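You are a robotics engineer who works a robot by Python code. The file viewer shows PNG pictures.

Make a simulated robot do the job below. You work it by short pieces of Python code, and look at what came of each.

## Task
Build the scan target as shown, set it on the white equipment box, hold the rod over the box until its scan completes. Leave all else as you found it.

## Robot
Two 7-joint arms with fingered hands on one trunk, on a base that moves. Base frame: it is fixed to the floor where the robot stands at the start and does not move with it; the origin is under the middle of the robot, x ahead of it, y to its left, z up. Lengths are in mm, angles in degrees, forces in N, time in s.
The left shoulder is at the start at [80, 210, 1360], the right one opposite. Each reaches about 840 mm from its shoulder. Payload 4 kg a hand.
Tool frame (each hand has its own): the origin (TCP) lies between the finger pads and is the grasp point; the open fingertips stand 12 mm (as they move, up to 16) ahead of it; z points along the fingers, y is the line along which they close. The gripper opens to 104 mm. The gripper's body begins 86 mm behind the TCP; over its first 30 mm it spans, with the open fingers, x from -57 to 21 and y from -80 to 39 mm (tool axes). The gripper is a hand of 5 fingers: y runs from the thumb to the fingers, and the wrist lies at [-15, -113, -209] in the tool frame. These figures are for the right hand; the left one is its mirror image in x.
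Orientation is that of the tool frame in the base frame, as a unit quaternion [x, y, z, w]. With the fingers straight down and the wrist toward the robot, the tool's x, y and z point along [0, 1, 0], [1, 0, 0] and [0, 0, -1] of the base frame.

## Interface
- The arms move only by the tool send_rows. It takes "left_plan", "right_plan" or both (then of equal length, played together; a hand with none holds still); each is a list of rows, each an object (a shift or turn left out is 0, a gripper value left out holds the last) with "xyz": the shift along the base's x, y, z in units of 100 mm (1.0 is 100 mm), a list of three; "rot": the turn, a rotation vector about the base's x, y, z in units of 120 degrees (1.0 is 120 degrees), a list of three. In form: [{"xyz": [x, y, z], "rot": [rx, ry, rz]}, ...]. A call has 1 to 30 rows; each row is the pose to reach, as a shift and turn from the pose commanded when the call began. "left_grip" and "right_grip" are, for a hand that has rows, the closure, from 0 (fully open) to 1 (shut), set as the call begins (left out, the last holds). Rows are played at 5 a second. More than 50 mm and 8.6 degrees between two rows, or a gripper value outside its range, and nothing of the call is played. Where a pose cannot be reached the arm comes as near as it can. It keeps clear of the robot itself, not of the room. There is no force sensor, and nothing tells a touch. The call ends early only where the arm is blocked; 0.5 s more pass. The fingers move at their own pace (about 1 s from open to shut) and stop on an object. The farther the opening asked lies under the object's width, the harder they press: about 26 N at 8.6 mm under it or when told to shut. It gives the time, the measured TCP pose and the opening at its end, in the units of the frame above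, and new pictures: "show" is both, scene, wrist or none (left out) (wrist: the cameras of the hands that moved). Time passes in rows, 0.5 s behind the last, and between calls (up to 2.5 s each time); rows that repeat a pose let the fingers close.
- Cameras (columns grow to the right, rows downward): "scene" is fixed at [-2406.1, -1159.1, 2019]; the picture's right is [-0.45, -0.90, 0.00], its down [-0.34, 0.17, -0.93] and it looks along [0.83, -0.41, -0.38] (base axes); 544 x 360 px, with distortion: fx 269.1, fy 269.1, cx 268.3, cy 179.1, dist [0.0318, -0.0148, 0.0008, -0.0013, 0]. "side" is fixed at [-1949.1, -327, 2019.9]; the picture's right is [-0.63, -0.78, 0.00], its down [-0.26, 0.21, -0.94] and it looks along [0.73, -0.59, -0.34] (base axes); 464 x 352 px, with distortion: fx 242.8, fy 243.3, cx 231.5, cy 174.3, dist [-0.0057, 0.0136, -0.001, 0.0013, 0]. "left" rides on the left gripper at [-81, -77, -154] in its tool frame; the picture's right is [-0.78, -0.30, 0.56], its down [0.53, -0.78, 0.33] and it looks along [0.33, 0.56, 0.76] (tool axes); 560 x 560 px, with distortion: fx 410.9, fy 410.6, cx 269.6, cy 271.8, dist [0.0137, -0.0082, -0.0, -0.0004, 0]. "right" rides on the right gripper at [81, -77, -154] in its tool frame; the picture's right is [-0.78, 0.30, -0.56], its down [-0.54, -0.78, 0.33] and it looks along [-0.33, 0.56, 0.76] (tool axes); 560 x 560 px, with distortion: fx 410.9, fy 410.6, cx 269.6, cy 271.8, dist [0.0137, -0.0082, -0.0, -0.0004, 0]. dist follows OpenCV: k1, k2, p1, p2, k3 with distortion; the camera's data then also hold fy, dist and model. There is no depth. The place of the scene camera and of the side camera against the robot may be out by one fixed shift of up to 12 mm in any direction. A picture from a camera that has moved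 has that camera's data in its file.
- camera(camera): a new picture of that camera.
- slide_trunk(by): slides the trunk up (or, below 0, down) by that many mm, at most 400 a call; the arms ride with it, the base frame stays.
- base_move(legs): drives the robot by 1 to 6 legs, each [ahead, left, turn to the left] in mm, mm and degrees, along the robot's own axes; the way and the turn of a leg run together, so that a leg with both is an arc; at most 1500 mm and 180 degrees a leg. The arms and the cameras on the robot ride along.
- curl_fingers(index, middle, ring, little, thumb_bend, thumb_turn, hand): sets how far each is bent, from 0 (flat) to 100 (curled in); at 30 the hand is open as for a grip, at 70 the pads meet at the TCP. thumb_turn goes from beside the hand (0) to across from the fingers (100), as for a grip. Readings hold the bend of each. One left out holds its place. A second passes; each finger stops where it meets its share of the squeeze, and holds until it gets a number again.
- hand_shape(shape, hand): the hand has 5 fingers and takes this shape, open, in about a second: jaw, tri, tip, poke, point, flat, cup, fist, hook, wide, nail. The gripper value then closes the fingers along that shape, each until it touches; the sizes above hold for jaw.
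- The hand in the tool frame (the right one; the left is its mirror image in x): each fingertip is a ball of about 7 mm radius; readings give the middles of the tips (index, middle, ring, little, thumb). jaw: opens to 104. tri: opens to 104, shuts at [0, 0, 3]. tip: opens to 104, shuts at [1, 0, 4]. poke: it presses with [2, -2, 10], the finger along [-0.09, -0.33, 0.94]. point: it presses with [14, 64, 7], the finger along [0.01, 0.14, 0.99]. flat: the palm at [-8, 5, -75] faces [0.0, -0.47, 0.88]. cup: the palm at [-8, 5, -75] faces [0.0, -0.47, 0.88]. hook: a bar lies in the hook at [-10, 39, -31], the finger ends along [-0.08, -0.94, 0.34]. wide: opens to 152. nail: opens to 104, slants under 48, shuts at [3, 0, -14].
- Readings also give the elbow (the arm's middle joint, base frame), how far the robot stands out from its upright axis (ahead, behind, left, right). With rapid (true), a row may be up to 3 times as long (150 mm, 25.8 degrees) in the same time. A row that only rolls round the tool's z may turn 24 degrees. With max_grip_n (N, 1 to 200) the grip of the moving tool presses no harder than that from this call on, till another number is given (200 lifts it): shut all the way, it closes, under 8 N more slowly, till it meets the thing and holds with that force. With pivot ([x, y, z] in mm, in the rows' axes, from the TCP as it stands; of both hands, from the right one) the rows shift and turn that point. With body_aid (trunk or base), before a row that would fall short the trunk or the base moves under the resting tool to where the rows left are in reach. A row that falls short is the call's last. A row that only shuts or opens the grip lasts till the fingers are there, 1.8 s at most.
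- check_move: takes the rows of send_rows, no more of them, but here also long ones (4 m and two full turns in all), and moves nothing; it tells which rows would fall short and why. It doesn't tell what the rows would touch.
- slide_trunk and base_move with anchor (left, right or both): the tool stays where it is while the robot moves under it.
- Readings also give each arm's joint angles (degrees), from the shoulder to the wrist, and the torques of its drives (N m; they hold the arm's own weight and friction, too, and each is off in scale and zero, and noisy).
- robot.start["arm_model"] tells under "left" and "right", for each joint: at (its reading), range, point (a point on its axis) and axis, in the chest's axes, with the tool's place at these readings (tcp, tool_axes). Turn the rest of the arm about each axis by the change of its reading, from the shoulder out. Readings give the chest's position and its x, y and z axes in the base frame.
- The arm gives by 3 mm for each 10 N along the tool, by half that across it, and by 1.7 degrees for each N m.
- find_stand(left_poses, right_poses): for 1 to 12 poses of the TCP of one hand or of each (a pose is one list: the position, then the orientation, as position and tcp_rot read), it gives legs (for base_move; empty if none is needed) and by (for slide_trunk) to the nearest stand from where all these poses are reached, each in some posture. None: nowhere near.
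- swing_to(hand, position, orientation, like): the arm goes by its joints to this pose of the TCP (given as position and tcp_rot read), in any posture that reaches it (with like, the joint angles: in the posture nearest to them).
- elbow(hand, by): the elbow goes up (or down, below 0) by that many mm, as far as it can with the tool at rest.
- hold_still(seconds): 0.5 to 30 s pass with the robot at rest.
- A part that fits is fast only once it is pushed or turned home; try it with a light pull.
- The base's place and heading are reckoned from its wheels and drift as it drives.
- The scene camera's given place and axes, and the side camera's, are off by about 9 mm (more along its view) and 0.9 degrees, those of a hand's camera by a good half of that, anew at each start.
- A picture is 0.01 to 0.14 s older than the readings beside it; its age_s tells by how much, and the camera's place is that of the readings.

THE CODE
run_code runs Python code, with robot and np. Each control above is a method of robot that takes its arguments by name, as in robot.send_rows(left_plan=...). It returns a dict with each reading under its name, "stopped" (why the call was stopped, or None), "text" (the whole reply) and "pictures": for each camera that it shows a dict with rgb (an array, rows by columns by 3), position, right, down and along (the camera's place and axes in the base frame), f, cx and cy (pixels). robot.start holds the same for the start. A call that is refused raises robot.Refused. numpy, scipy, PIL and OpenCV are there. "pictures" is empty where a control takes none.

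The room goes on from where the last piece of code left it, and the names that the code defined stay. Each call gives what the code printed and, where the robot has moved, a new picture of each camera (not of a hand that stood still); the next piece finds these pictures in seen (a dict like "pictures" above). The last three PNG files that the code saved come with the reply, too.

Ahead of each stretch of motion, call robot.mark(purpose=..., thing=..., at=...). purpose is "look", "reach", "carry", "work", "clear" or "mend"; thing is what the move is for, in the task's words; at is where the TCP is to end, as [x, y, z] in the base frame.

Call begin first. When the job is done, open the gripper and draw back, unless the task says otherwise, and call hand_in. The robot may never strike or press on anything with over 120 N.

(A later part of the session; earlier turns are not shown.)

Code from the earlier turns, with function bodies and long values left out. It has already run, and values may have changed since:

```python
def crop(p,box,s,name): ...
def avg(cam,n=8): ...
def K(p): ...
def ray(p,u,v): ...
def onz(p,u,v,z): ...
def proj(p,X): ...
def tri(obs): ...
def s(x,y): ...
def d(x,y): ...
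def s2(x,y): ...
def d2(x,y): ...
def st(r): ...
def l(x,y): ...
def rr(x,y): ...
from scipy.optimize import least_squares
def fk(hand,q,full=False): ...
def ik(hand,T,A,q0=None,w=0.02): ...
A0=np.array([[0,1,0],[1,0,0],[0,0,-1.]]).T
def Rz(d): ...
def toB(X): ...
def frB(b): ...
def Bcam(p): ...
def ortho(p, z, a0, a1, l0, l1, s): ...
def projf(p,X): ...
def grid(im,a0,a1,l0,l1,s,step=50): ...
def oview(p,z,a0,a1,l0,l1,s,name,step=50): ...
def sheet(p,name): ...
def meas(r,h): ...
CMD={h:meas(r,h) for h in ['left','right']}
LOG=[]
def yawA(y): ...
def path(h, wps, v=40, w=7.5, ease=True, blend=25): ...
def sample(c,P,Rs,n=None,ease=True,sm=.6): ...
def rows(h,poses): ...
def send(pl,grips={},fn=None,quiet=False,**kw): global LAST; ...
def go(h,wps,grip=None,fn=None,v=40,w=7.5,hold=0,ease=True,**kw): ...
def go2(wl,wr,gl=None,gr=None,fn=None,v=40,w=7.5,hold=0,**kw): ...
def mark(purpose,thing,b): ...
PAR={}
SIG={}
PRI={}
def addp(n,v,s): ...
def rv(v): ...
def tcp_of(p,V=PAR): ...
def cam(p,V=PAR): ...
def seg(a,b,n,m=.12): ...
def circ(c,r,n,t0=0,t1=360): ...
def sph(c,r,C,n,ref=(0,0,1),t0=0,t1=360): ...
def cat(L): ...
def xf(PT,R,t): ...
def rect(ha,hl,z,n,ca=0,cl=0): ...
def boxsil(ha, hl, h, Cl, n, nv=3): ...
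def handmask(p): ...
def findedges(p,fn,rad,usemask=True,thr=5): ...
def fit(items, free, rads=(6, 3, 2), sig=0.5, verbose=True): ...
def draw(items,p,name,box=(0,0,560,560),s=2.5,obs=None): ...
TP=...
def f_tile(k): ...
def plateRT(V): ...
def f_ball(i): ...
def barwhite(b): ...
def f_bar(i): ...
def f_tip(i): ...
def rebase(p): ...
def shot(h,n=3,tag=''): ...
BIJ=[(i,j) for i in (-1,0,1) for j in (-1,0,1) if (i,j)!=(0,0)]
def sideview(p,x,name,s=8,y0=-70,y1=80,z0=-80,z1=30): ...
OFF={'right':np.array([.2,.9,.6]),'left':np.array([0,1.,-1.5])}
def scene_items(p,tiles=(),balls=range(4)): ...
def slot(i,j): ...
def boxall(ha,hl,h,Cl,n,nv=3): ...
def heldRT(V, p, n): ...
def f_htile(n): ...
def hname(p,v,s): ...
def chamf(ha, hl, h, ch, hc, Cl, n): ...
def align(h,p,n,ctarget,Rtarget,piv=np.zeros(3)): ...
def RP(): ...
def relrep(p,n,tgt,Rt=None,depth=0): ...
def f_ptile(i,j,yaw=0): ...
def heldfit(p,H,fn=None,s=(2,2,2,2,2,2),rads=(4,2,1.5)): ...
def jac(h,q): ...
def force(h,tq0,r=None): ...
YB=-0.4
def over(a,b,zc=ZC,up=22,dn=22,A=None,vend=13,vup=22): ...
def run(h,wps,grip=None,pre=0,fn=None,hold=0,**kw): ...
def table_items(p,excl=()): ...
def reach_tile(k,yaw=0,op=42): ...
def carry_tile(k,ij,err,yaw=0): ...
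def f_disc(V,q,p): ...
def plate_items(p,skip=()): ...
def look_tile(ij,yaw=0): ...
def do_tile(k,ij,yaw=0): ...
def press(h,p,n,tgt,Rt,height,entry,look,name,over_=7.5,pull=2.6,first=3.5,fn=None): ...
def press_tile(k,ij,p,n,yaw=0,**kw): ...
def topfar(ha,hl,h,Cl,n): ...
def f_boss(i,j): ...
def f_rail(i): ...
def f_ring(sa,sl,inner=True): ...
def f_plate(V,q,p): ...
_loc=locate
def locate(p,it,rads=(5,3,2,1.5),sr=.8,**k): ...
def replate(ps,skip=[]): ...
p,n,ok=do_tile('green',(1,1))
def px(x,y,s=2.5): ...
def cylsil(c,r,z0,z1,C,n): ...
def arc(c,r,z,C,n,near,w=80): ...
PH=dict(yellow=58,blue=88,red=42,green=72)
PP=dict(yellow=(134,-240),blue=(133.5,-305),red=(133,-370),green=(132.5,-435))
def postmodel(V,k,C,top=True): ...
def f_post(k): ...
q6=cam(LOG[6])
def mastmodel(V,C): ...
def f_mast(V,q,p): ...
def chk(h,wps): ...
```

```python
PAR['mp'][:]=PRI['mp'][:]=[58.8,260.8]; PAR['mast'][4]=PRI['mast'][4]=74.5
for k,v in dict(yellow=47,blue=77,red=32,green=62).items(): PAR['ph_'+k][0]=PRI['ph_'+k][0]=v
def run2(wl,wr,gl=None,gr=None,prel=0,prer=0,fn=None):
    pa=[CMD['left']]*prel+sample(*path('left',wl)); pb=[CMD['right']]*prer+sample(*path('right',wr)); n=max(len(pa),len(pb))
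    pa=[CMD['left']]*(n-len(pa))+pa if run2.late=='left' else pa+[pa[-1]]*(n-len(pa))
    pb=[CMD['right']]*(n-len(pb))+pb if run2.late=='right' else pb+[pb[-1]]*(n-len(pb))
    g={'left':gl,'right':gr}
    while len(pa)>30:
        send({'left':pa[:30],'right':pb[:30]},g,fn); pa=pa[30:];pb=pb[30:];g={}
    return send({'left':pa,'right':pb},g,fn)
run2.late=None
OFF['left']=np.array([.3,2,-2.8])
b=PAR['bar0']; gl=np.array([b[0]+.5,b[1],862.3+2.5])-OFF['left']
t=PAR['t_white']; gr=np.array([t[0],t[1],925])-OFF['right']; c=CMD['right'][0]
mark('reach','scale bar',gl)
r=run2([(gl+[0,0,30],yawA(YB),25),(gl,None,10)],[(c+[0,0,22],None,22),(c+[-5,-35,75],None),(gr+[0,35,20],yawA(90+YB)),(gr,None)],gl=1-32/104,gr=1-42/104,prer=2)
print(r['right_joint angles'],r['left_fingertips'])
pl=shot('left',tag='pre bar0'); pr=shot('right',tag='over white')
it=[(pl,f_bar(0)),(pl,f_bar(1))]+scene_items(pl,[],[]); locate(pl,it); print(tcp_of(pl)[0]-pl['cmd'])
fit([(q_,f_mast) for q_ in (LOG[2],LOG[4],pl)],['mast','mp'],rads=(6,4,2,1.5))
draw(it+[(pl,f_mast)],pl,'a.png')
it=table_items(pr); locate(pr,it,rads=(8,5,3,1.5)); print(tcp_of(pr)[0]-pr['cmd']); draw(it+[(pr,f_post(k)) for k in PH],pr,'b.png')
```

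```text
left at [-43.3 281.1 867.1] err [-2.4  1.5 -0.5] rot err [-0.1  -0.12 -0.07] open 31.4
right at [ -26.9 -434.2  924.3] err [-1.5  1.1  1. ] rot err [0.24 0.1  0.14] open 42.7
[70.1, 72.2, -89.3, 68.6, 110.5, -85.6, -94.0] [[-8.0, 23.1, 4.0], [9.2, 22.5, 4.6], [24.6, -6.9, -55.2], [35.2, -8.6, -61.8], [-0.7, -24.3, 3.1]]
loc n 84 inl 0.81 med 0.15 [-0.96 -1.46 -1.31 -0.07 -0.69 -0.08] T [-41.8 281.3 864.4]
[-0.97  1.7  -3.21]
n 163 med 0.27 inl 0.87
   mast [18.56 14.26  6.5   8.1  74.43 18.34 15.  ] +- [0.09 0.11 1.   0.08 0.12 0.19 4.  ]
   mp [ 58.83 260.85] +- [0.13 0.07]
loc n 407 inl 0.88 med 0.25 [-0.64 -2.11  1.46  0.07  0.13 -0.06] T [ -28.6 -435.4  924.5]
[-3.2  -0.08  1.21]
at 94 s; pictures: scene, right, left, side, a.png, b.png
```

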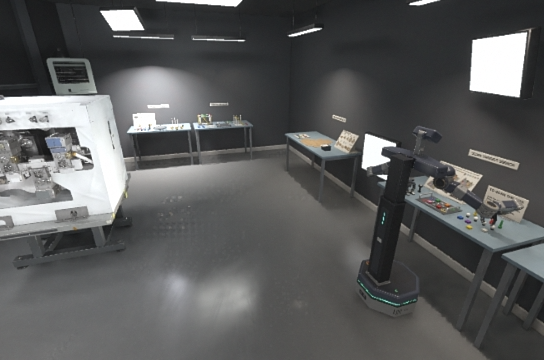

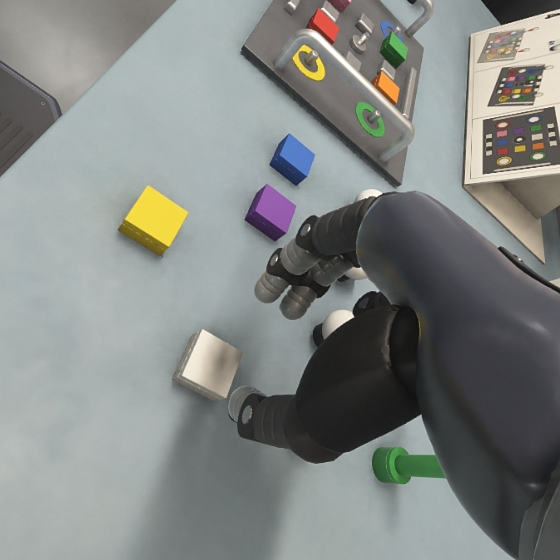

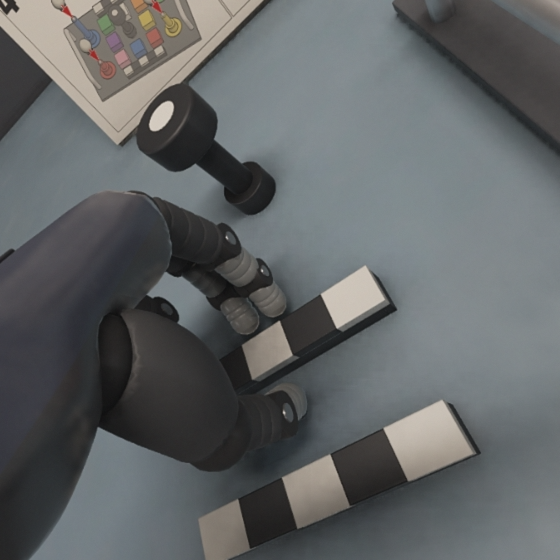

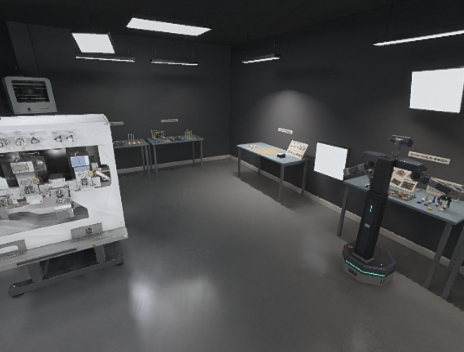

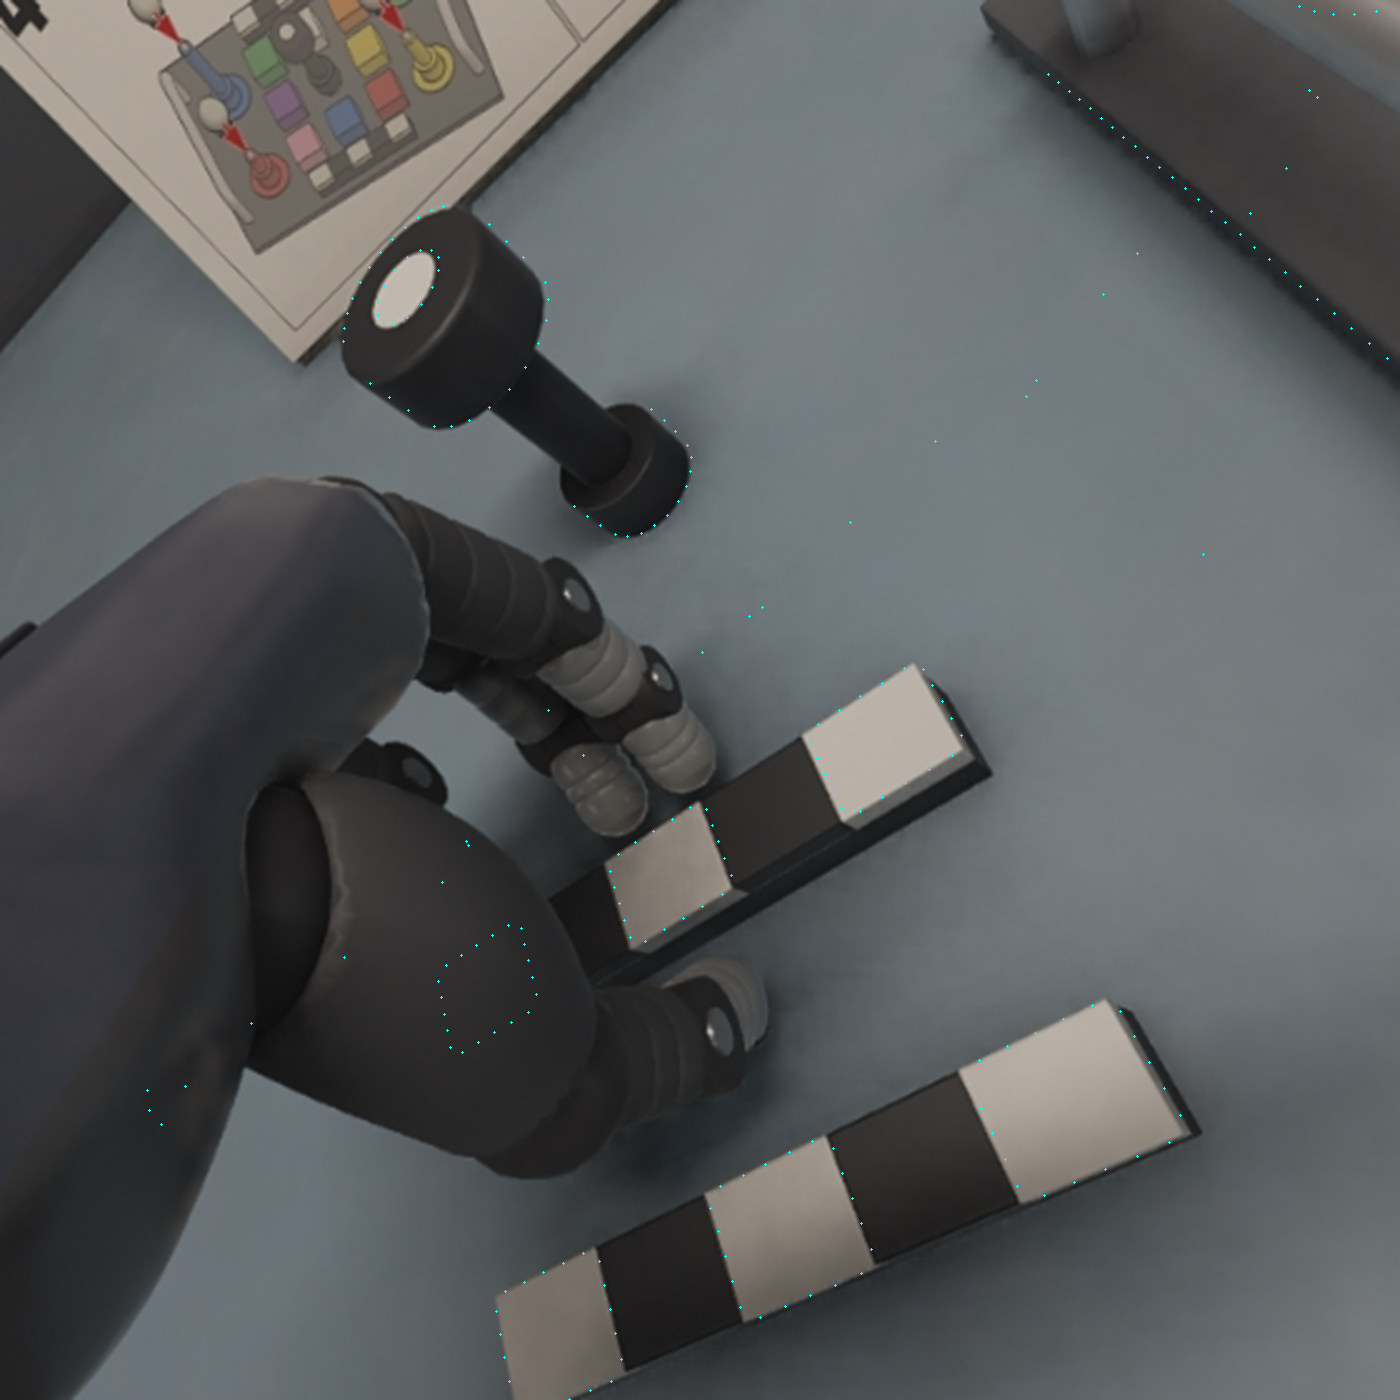

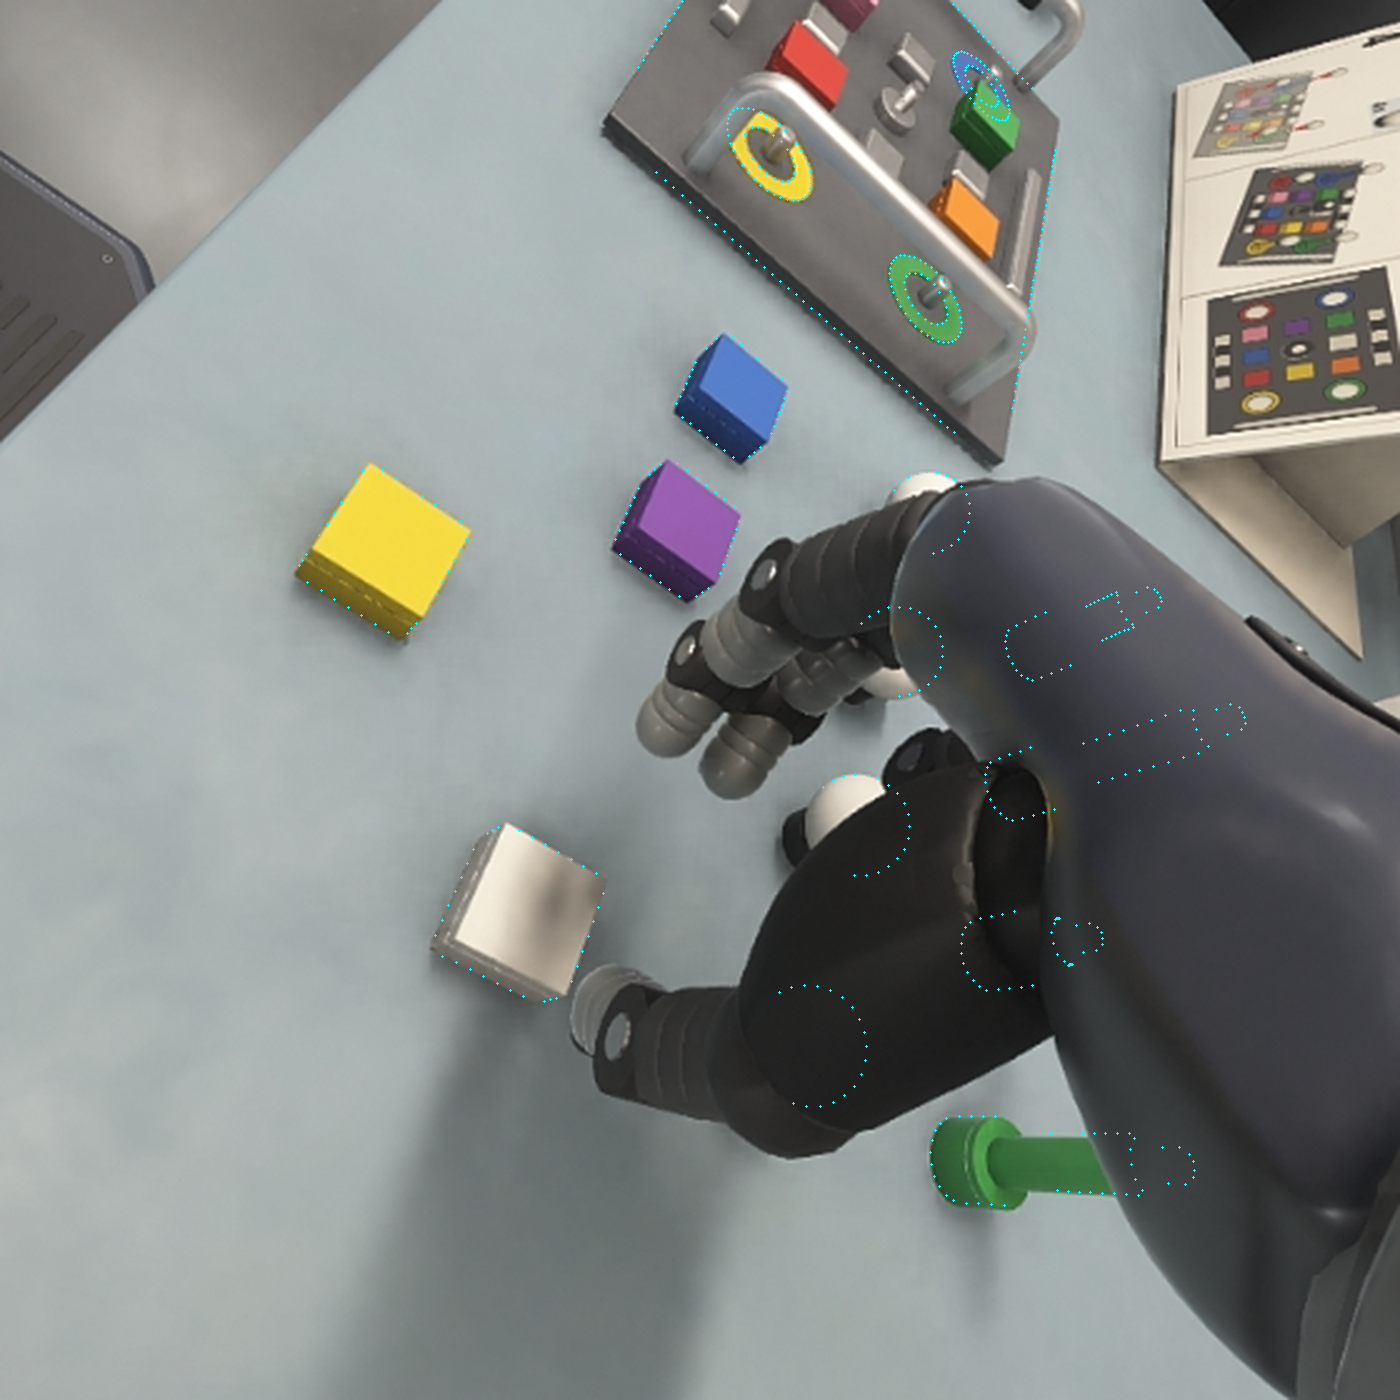

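```python
def projf(p,X):
    X=np.atleast_2d(np.array(X,float)); R=np.array([p['right'],p['down'],p['along']])
    c=(X-p['position'])@R.T; z=np.maximum(c[:,2],1); x=c[:,0]/z; y=c[:,1]/z; k1,k2,p1,p2,k3=p['dist']; r2=np.minimum(x*x+y*y,2)
    g=1+k1*r2+k2*r2*r2
    return np.c_[p['f']*(x*g+2*p1*x*y+p2*(r2+2*x*x))+p['cx'],p['fy']*(y*g+p1*(r2+2*y*y)+2*p2*x*y)+p['cy']]
addp('plate0',[-2.91,-9.31,-0.38,8.03],[2,2,.3,.5])
def old(fn): return lambda V,q,p: fn({**V,'plate':V['plate0']},q,p)
addp('bar',[9,58,13.7,11.6,46.4],[.5,1,2,.5,1])
def barwhite(b): return cat([rect(b[0],b[3],0,6,0,k*b[4]) for k in (-1,0,1)])
itL=[]
for p in [LOG[0],LOG[2],LOG[4],pl]:
    itL+=[(p,f_bar(0)),(p,f_bar(1))]+([(p,f_mast)] if p['id'] else [])
    if p is not pl: itL+=[(p,old(f_ring(a,b))) for a in (-1,1) for b in (-1,1)]+[(p,old(f_disc))]
    if p['id'] in (2,pl['id']): itL+=[(p,f_tip(i),False) for i in (0,1)]
    SIG['n%d'%p['id']]=np.array([.8,.8,.8,.13,.13,.13])
obs=fit(itL,['m_left','bar','bar0','bar1','mast','mp']+['n%d'%p['id'] for p in [LOG[0],LOG[2],LOG[4],pl]],rads=(3,2,1.5,1.5),sig=.3)
print(tcp_of(pl)[0]-pl['cmd'])
draw(itL,pl,'a.png',(120,60,500,560),2.8)
itR=[]; ps=[LOG[i] for i in (1,3,5,6,8,14,19,30)]+[pr]
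for p in ps:
    rem=[k for k in TP if not (k=='red' and p['id']>6) and not (k=='orange' and p['id']>14) and not (k=='pink' and p['id']>19) and not (k=='green' and p['id']>30)]
    if p['id']!=8: itR+=[(p,f_tile(k)) for k in rem]+[(p,f_ball(i)) for i in range(4)]+[(p,f_post(k)) for k in PH]
    w=old if p['id']<23 else (lambda f:f)
    itR+=[(p,w(f_ring(a,b))) for a in (-1,1) for b in (-1,1)]+[(p,w(f_disc))]
    if p['id'] in (3,pr['id']): itR+=[(p,f_tip(i),False) for i in (0,1)]
    SIG['n%d'%p['id']]=np.array([.8,.8,.8,.13,.13,.13])
obs=fit(itR,['m_right','zt','plate0','post']+['ph_'+k for k in PH]+['pp_'+k for k in PH]+['t_'+k for k in TP]+['b%d'%i for i in range(4)]+['n%d'%p['id'] for p in ps],rads=(4,2,1.5),sig=.3)
for p in ps[1:]: print(tcp_of(p)[0]-p['cmd'])
draw(itR,LOG[19],'b.png')
```

```text
n 1123 med 0.11 inl 0.98
   m_left [-1.33 -0.63  1.06 -0.09  0.28  0.43] +- [0.29 0.32 0.34 0.08 0.07 0.07]
   bar [ 9.07 58.   15.09 11.63 46.29] +- [0.02 1.   0.25 0.02 0.06]
   bar0 [-41.51 280.63  -0.38] +- [0.12 0.19 0.05]
   bar1 [-101.44  280.86   -0.32] +- [0.1  0.2  0.04]
   mast [18.6  13.79  6.5   8.07 75.15 17.86 15.  ] +- [0.05 0.05 1.   0.05 0.11 0.11 4.  ]
   mp [ 58.28 260.15] +- [0.12 0.11]
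   n0 [-0.1  -0.92 -0.98 -0.06  0.09 -0.02] +- [0.55 0.42 0.39 0.08 0.09 0.06]
   n2 [ 0.04 -1.06 -1.83 -0.11  0.04 -0.08] +- [0.35 0.33 0.34 0.08 0.08 0.06]
   n4 [-1.92 -0.16 -1.11  0.08 -0.01  0.05] +- [0.25 0.22 0.33 0.08 0.09 0.07]
   n35 [-0.75 -2.64 -0.89  0.06 -0.11 -0.03] +- [0.2  0.19 0.31 0.08 0.08 0.07]
[-0.77  0.52 -2.78]
n 2672 med 0.11 inl 0.96
   m_right [-0.39 -1.65 -3.87  0.26  0.23  0.54] +- [0.26 0.27 0.39 0.05 0.05 0.06]
   zt [847.85] +- [0.46]
   plate0 [ -3.44 -11.    -0.35   8.88] +- [0.19 0.15 0.05 0.14]
   post [11.79 18.    6.81  3.98  7.54] +- [0.02 2.   0.01 0.03 0.06]
   ph_yellow [48.88] +- [0.09]
   ph_blue [78.85] +- [0.07]
   ph_red [34.04] +- [0.07]
   ph_green [64.02] +- [0.07]
   pp_yellow [ 134.29 -241.79] +- [0.16 0.17]
   pp_blue [ 133.92 -306.7 ] +- [0.18 0.17]
   pp_red [ 133.47 -371.56] +- [0.21 0.18]
   pp_green [ 133.07 -436.46] +- [0.24 0.18]
   t_red [ -95.25 -240.23   -0.41] +- [0.13 0.16 0.17]
   t_orange [ -95.75 -305.1    -0.48] +- [0.16 0.16 0.22]
   t_yellow [ -96.19 -369.93   -0.42] +- [0.19 0.16 0.11]
   t_green [ -96.6  -434.81   -0.42] +- [0.22 0.17 0.14]
   t_blue [ -25.43 -240.75   -0.49] +- [0.13 0.14 0.13]
   t_purple [ -25.83 -305.59   -0.44] +- [0.15 0.14 0.11]
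   t_pink [ -26.38 -370.33   -0.2 ] +- [0.19 0.15 0.23]
   t_white [ -26.7  -435.41   -0.16] +- [0.23 0.16 0.22]
   b0 [  54.67 -241.26] +- [0.14 0.15]
   b1 [  54.25 -306.2 ] +- [0.17 0.15]
   b2 [  53.69 -370.97] +- [0.2  0.16]
   b3 [  53.19 -436.03] +- [0.25 0.17]
   n1 [-0.51 -1.43  0.19 -0.16  0.07  0.02] +- [0.49 0.44 0.4  0.07 0.08 0.05]
   n3 [-0.39 -0.61 -0.53 -0.03 -0.02 -0.05] +- [0.3  0.28 0.3  0.06 0.06 0.05]
   n5 [-1.03 -1.03 -0.05 -0.03 -0.12  0.09] +- [0.22 0.21 0.29 0.05 0.05 0.05]
   n6 [-0.26 -0.64 -0.19 -0.08  0.05 -0.06] +- [0.22 0.21 0.28 0.05 0.05 0.04]
   n8 [-1.27 -1.13  0.28  0.05  0.1   0.05] +- [0.27 0.22 0.32 0.08 0.09 0.06]
   n14 [-1.14 -0.43 -0.4   0.03 -0.03 -0.01] +- [0.22 0.2  0.28 0.05 0.05 0.04]
   n19 [ 0.26 -0.57  0.36  0.   -0.04 -0.07] +- [0.23 0.21 0.28 0.05 0.05 0.04]
   n30 [ 0.23 -0.89 -0.79 -0.02  0.   -0.04] +- [0.25 0.21 0.29 0.06 0.05 0.05]
   n36 [-0.7  -4.03  1.15 -0.04  0.17 -0.02] +- [0.23 0.31 0.29 0.05 0.06 0.05]
[-0.62 -0.32  0.28]
[-2.12 -0.87 -0.37]
[-2.01  0.63  1.78]
[-2.1   1.42 -0.06]
[-1.48 -0.53  0.98]
[-2.45  0.28  0.38]
[-0.5   0.91  0.82]
[-3.26 -1.99  0.9 ]
at 94 s; pictures: a.png, b.png
```

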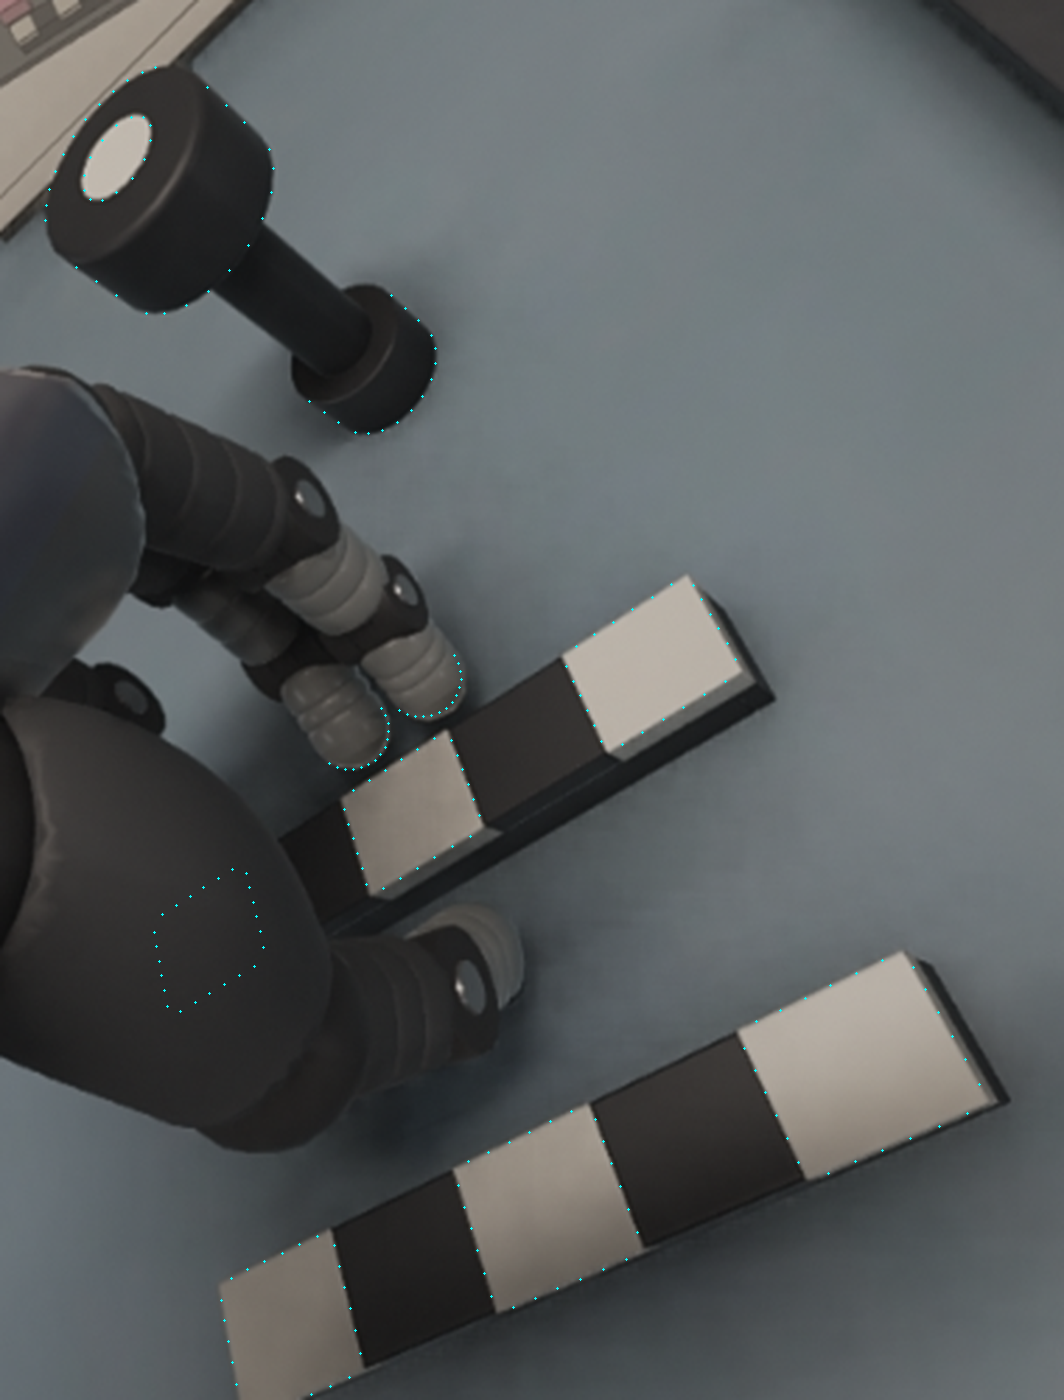

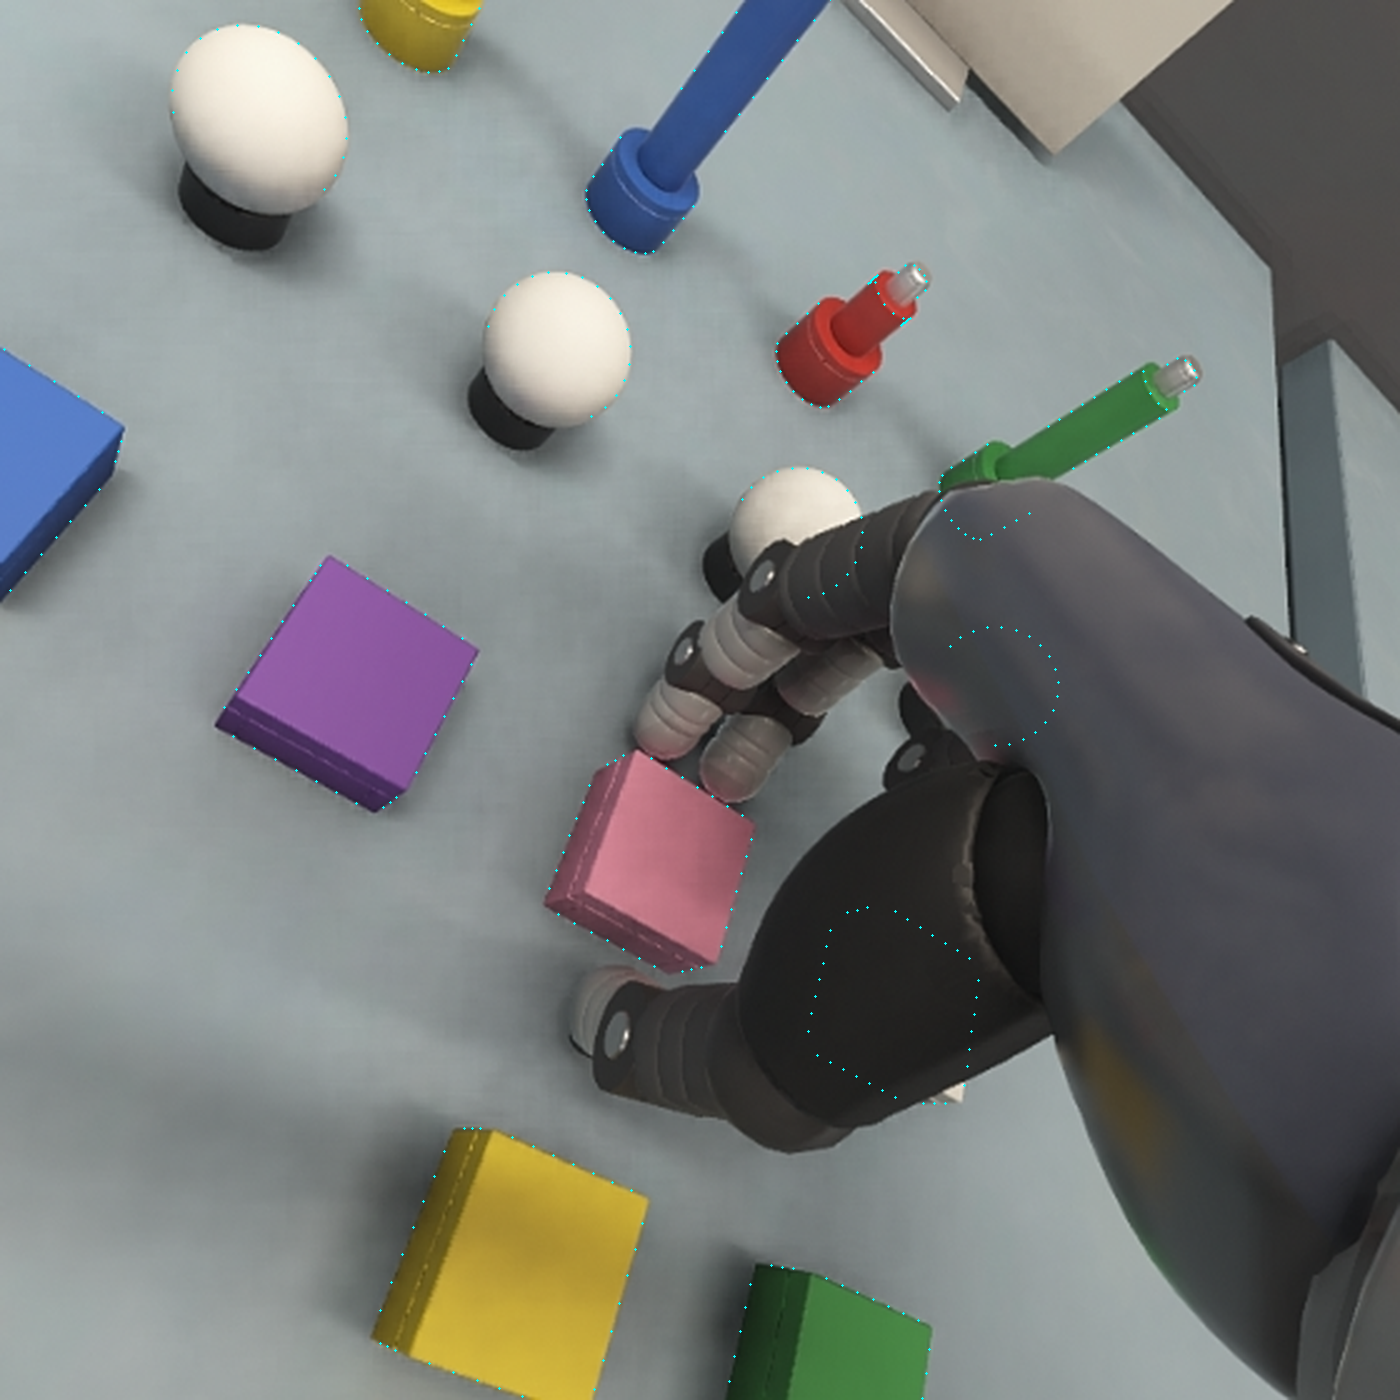

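```python
itP=[]; pp=[LOG[i] for i in (24,27,31,32)]
for p in pp:
    itP+=[(p,f_ring(a,b)) for a in (-1,1) for b in (-1,1)]+[(p,f_disc),(p,f_plate)]+[(p,f_boss(*ij)) for ij in BIJ if 0 in ij]+[(p,f_rail(i)) for i in (-1,1)]; SIG['n%d'%p['id']]=np.array([.8,.8,.8,.13,.13,.13])
def platez(V): return V['plate0'][3]
def plateRT(V): t=V['plate']; return rv([0,0,t[2]]),np.array([t[0],t[1],V['zt'][0]+V['plate0'][3]])
allp=ps+pp+[LOG[0],LOG[2],LOG[4],pl]
free=['m_right','m_left','zt','plate0','plate','bar','bar0','bar1','mp','ball']+['pp_'+k for k in PH]+['t_'+k for k in TP]+['b%d'%i for i in range(4)]+['n%d'%p['id'] for p in allp]
SIG['plate0']=np.array([5,5,1,1.]); PRI['plate0']=PAR['plate0'].copy()
obs=fit(itR+itL+itP,free,rads=(2.5,1.5),sig=.3)
for p in allp:
    if 'cmd' in p: print(p['id'],tcp_of(p)[0]-p['cmd'])
```

```text
n 4612 med 0.11 inl 0.96
   m_right [ 2.53 -3.06 -6.83  0.3   0.2   0.76] +- [0.26 0.27 0.41 0.04 0.04 0.06]
   m_left [-1.05 -1.19  0.46 -0.09  0.26  0.63] +- [0.34 0.36 0.43 0.08 0.07 0.08]
   zt [850.92] +- [0.42]
   plate0 [-3.61 -8.18 -0.57  8.95] +- [0.31 0.23 0.05 0.1 ]
   plate [-4.63 -7.76 -0.24  8.03] +- [0.32 0.28 0.06 0.01]
   bar [ 9.07 58.   15.48 11.63 46.29] +- [0.02 1.   0.23 0.02 0.06]
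   bar0 [-41.12 281.91  -0.56] +- [0.45 0.28 0.07]
   bar1 [-101.04  282.34   -0.5 ] +- [0.45 0.3  0.06]
   mp [ 58.92 261.26] +- [0.44 0.25]
   ball [14.46 23.  ] +- [0.02 0.07]
   pp_yellow [ 133.43 -239.49] +- [0.33 0.26]
   pp_blue [ 132.82 -304.44] +- [0.35 0.25]
   pp_red [ 132.18 -369.35] +- [0.38 0.26]
   pp_green [ 131.59 -434.31] +- [0.41 0.26]
   t_red [ -96.24 -237.14   -0.59] +- [0.31 0.24 0.17]
   t_orange [ -96.97 -302.05   -0.67] +- [0.34 0.25 0.22]
   t_yellow [ -97.66 -366.93   -0.58] +- [0.36 0.25 0.11]
   t_green [ -98.28 -431.87   -0.6 ] +- [0.4  0.25 0.14]
   t_blue [ -26.37 -237.88   -0.65] +- [0.31 0.23 0.13]
   t_purple [ -27.01 -302.77   -0.64] +- [0.34 0.23 0.11]
   t_pink [ -27.81 -367.57   -0.38] +- [0.37 0.23 0.23]
   t_white [ -28.33 -432.73   -0.35] +- [0.4  0.24 0.22]
   b0 [  53.35 -238.68] +- [0.33 0.23]
   b1 [  52.7  -303.57] +- [0.35 0.24]
   b2 [  52.  -368.5] +- [0.37 0.24]
   b3 [  51.34 -433.43] +- [0.41 0.25]
   n1 [-0.7  -1.21  0.48 -0.11  0.    0.05] +- [0.51 0.44 0.37 0.07 0.08 0.04]
   n3 [ 0.15  0.   -0.23 -0.02 -0.07 -0.03] +- [0.31 0.29 0.26 0.05 0.06 0.04]
   n5 [-0.21 -0.4   0.21 -0.   -0.16  0.11] +- [0.23 0.24 0.24 0.05 0.05 0.04]
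   n6 [ 0.54 -0.03  0.05 -0.05  0.   -0.03] +- [0.23 0.24 0.23 0.04 0.04 0.04]
   n8 [ 0.18 -0.65  0.5   0.07  0.06  0.05] +- [0.24 0.24 0.26 0.07 0.09 0.05]
   n14 [-0.61  0.16 -0.09  0.07 -0.06  0.01] +- [0.26 0.23 0.23 0.04 0.04 0.04]
   n19 [ 0.6  -0.25  0.64  0.04 -0.08 -0.05] +- [0.28 0.23 0.22 0.04 0.04 0.04]
   n30 [ 0.3  -0.4  -0.48 -0.   -0.05 -0.02] +- [0.32 0.24 0.24 0.05 0.04 0.04]
   n36 [0.08 0.34 1.41 0.08 0.16 0.02] +- [0.31 0.4  0.25 0.04 0.05 0.04]
   n24 [ 0.04  0.49 -1.85 -0.21 -0.04  0.11] +- [0.28 0.26 0.23 0.05 0.05 0.05]
   n27 [ 0.65  0.28  0.89 -0.05  0.06 -0.  ] +- [0.28 0.26 0.23 0.05 0.05 0.05]
   n31 [ 0.34 -0.37  0.2  -0.02  0.23 -0.1 ] +- [0.28 0.27 0.23 0.04 0.06 0.05]
   n32 [ 1.09  0.8  -0.13  0.12  0.18 -0.05] +- [0.28 0.27 0.23 0.05 0.06 0.05]
   n0 [-0.72  0.58 -0.05 -0.05  0.07 -0.01] +- [0.55 0.45 0.42 0.08 0.09 0.07]
   n2 [ 0.11  0.2  -1.02 -0.07  0.01 -0.07] +- [0.4  0.39 0.38 0.08 0.08 0.07]
   n4 [-1.32  1.38 -0.34  0.01 -0.03  0.06] +- [0.41 0.34 0.37 0.08 0.09 0.07]
   n35 [-0.07 -1.27 -0.22  0.09 -0.08  0.  ] +- [0.4  0.32 0.36 0.08 0.08 0.07]
3 [-0.08  0.3   0.59]
5 [-1.3  -0.24 -0.11]
6 [-1.21  1.24  2.02]
8 [-0.65  1.91  0.16]
14 [-0.96  0.06  1.28]
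19 [-2.1   0.6   0.67]
30 [-0.43  1.39  1.13]
36 [-2.48  2.37  1.16]
24 [-0.56  2.47 -0.37]
27 [-0.43  2.34  1.07]
31 [-1.45  1.55  0.37]
32 [-1.19  2.66  0.61]
2 [-0.64  3.45 -2.56]
4 [ 0.63  2.34 -3.43]
35 [-0.09  1.88 -2.11]
at 94 s; pictures: none, as the robot has not moved
```

```python
addp('barcap',[5],2)
def barmodel(V):
    b=V['bar']; hc=V['barcap'][0]
    return cat([rect(b[0],b[3],0,8,0,-b[4]),rect(b[0],b[3],0,8,0,0),seg((-b[0],-b[1],-b[2]),(-b[0],-15,-b[2]),10),seg((-b[0],-b[1],-b[2]),(b[0],-b[1],-b[2]),6),seg((-b[0],-b[1],-hc),(-b[0],-35,-hc),6),seg((-b[0],-b[1],-hc),(b[0],-b[1],-hc),5)])
def f_bar_full(i):
    def f(V,q,p):
        t=V['bar%d'%i]; return xf(barmodel(V),rv([0,0,t[2]]),np.array([t[0],t[1],V['zt'][0]+V['bar'][2]]))
    return f
fit([(pl,f_bar_full(0))],['barcap'],rads=(3,1.5))
def f_hbar(n): return lambda V,q,p: xf(barmodel(V),*heldRT(V,p,n))
def railpt(i): R,c=plateRT(PAR); return c+R@np.array([87.*i,0,0])
def carry_bar(i,dg):
    g=CMD['left'][0]+dg
    go('left',[(g,None)],grip=1.0,fn=200,hold=2)
    tg=railpt(i)+[0,0,15.2+13]-np.array([-.5,0,1.8])-np.array([0,3,-2.5])
    mark('carry','scale bar',tg)
    run('left',over(g,tg,zc=950,up=45))
    p=shot('left',tag='hover bar'); it=plate_items(p,[('bar',i)]); locate(p,it); n,ih=heldfit(p,[-.5,0,1.8,0,0,0],f_hbar,rads=(7,4,2,1.5)); relrep(p,n,railpt(i),RP(),15.5)
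    draw(it+ih,p,'a.png'); return p,n
p,n=carry_bar(1,[0,.3,-1])
```

```text
n 89 med 0.08 inl 0.99
   barcap [5.5] +- [0.2]
left at [-42.1 280.2 865.9] err [-1.2  0.3 -0.7] rot err [-0.1  -0.12 -0.07] open 17.0
left at [ 81.6 -10.  887.6] err [-1.3  1.1 -1.2] rot err [-0.1  -0.12 -0.07] open 11.9
loc n 210 inl 0.97 med 0.17 [-1.35  1.98  0.05 -0.15  0.21 -0.06] T [ 82.5  -8.2 886.2]
held n 66 inl 0.7
part rel [ 2.18  1.53 25.98] bottom xy [3.09 2.8 ] rot [ 4.8 -3.3 -2.2] | tcp-cmd [-0.3  3.  -2.6] in hand [ 2.   1.6 -0.3  5.  -3.3 -1.9]
at 99 s; pictures: scene, left, side, a.png
```

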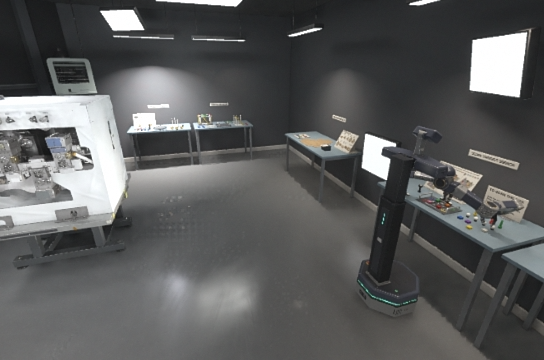

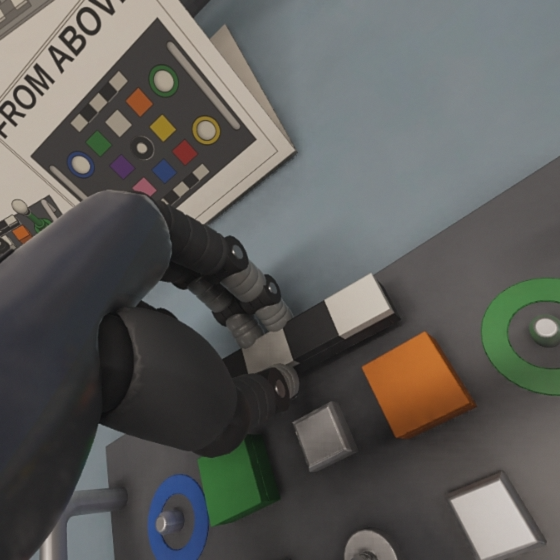

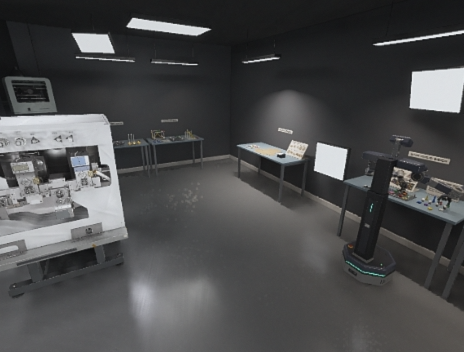

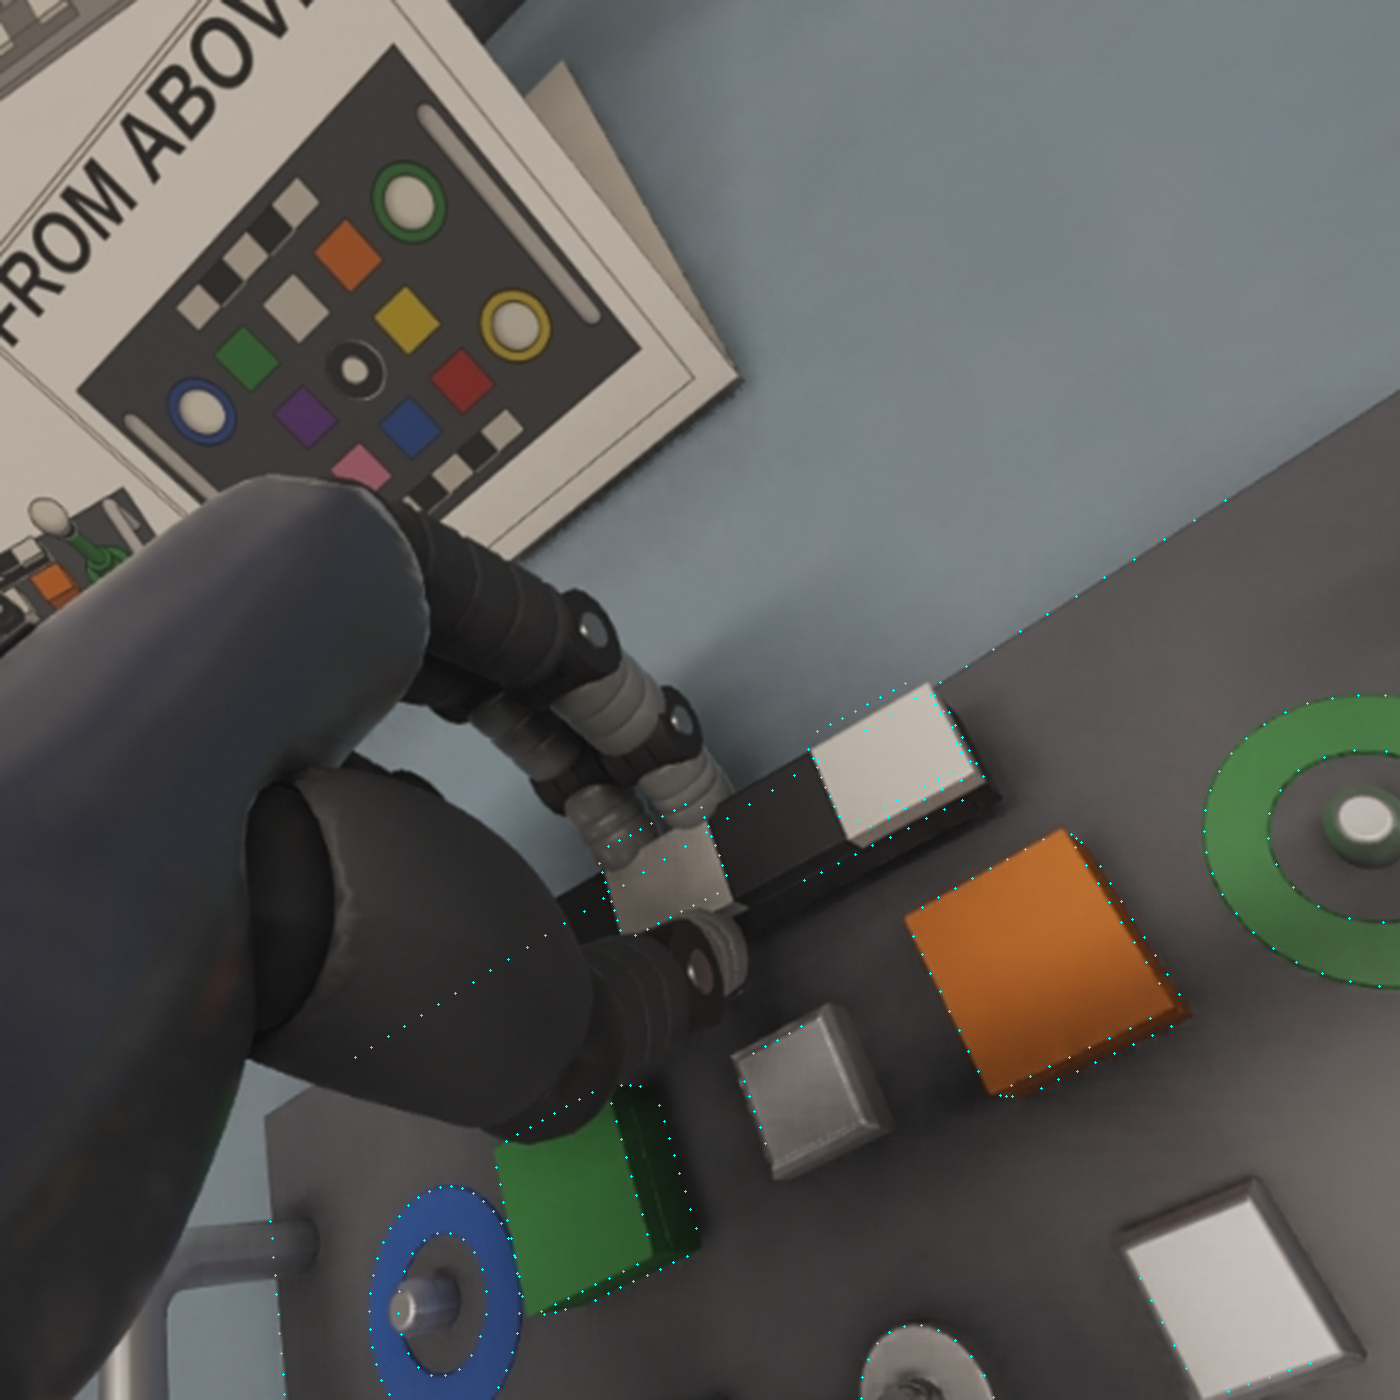

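```python
def seedfit(p,n,pairs,s=(4,4,4,8,8,8)):
    q=cam(p); x0=PAR[n].copy()
    def f(x):
        R,c=heldRT({**PAR,n:x},p,n); return np.r_[(projf(q,np.array([a for a,b in pairs])@R.T+c)-np.array([b for a,b in pairs])).ravel()/.7,(x-x0)/s]
    o=least_squares(f,x0); print('seed',o.x.round(1),np.abs(o.fun[:-6]).max().round(1)); return o.x
b=PAR['bar']
H=seedfit(p,n,[((9,-34.7,0),px(811,750)),((9,-58,0),px(928,684)),((-9,-58,0),px(975,772)),((-9,-34.7,0),px(848,839)),((-9,-11.6,0),px(733,903)),((-9,11.6,0),px(622,935)),((-9,-58,-15.3),px(1001,798))])
n,ih=heldfit(p,H,f_hbar,s=(3,3,3,4,4,4),rads=(2,1.5,1.5)); relrep(p,n,railpt(1),RP(),15.5)
draw(ih,p,'a.png',(210,250,420,420),6.5)
```

```text
seed [ 0.5  0.8  0.4  2.5 -2.1 -4.4] 5.6
held n 81 inl 0.94
part rel [-2.14  0.57 28.1 ] bottom xy [-2.6   1.18] rot [ 2.2  1.7 -1.9] | tcp-cmd [-0.3  3.  -2.6] in hand [-2.3  0.6  1.8  2.5  1.7 -1.6]
at 99 s; pictures: a.png
```

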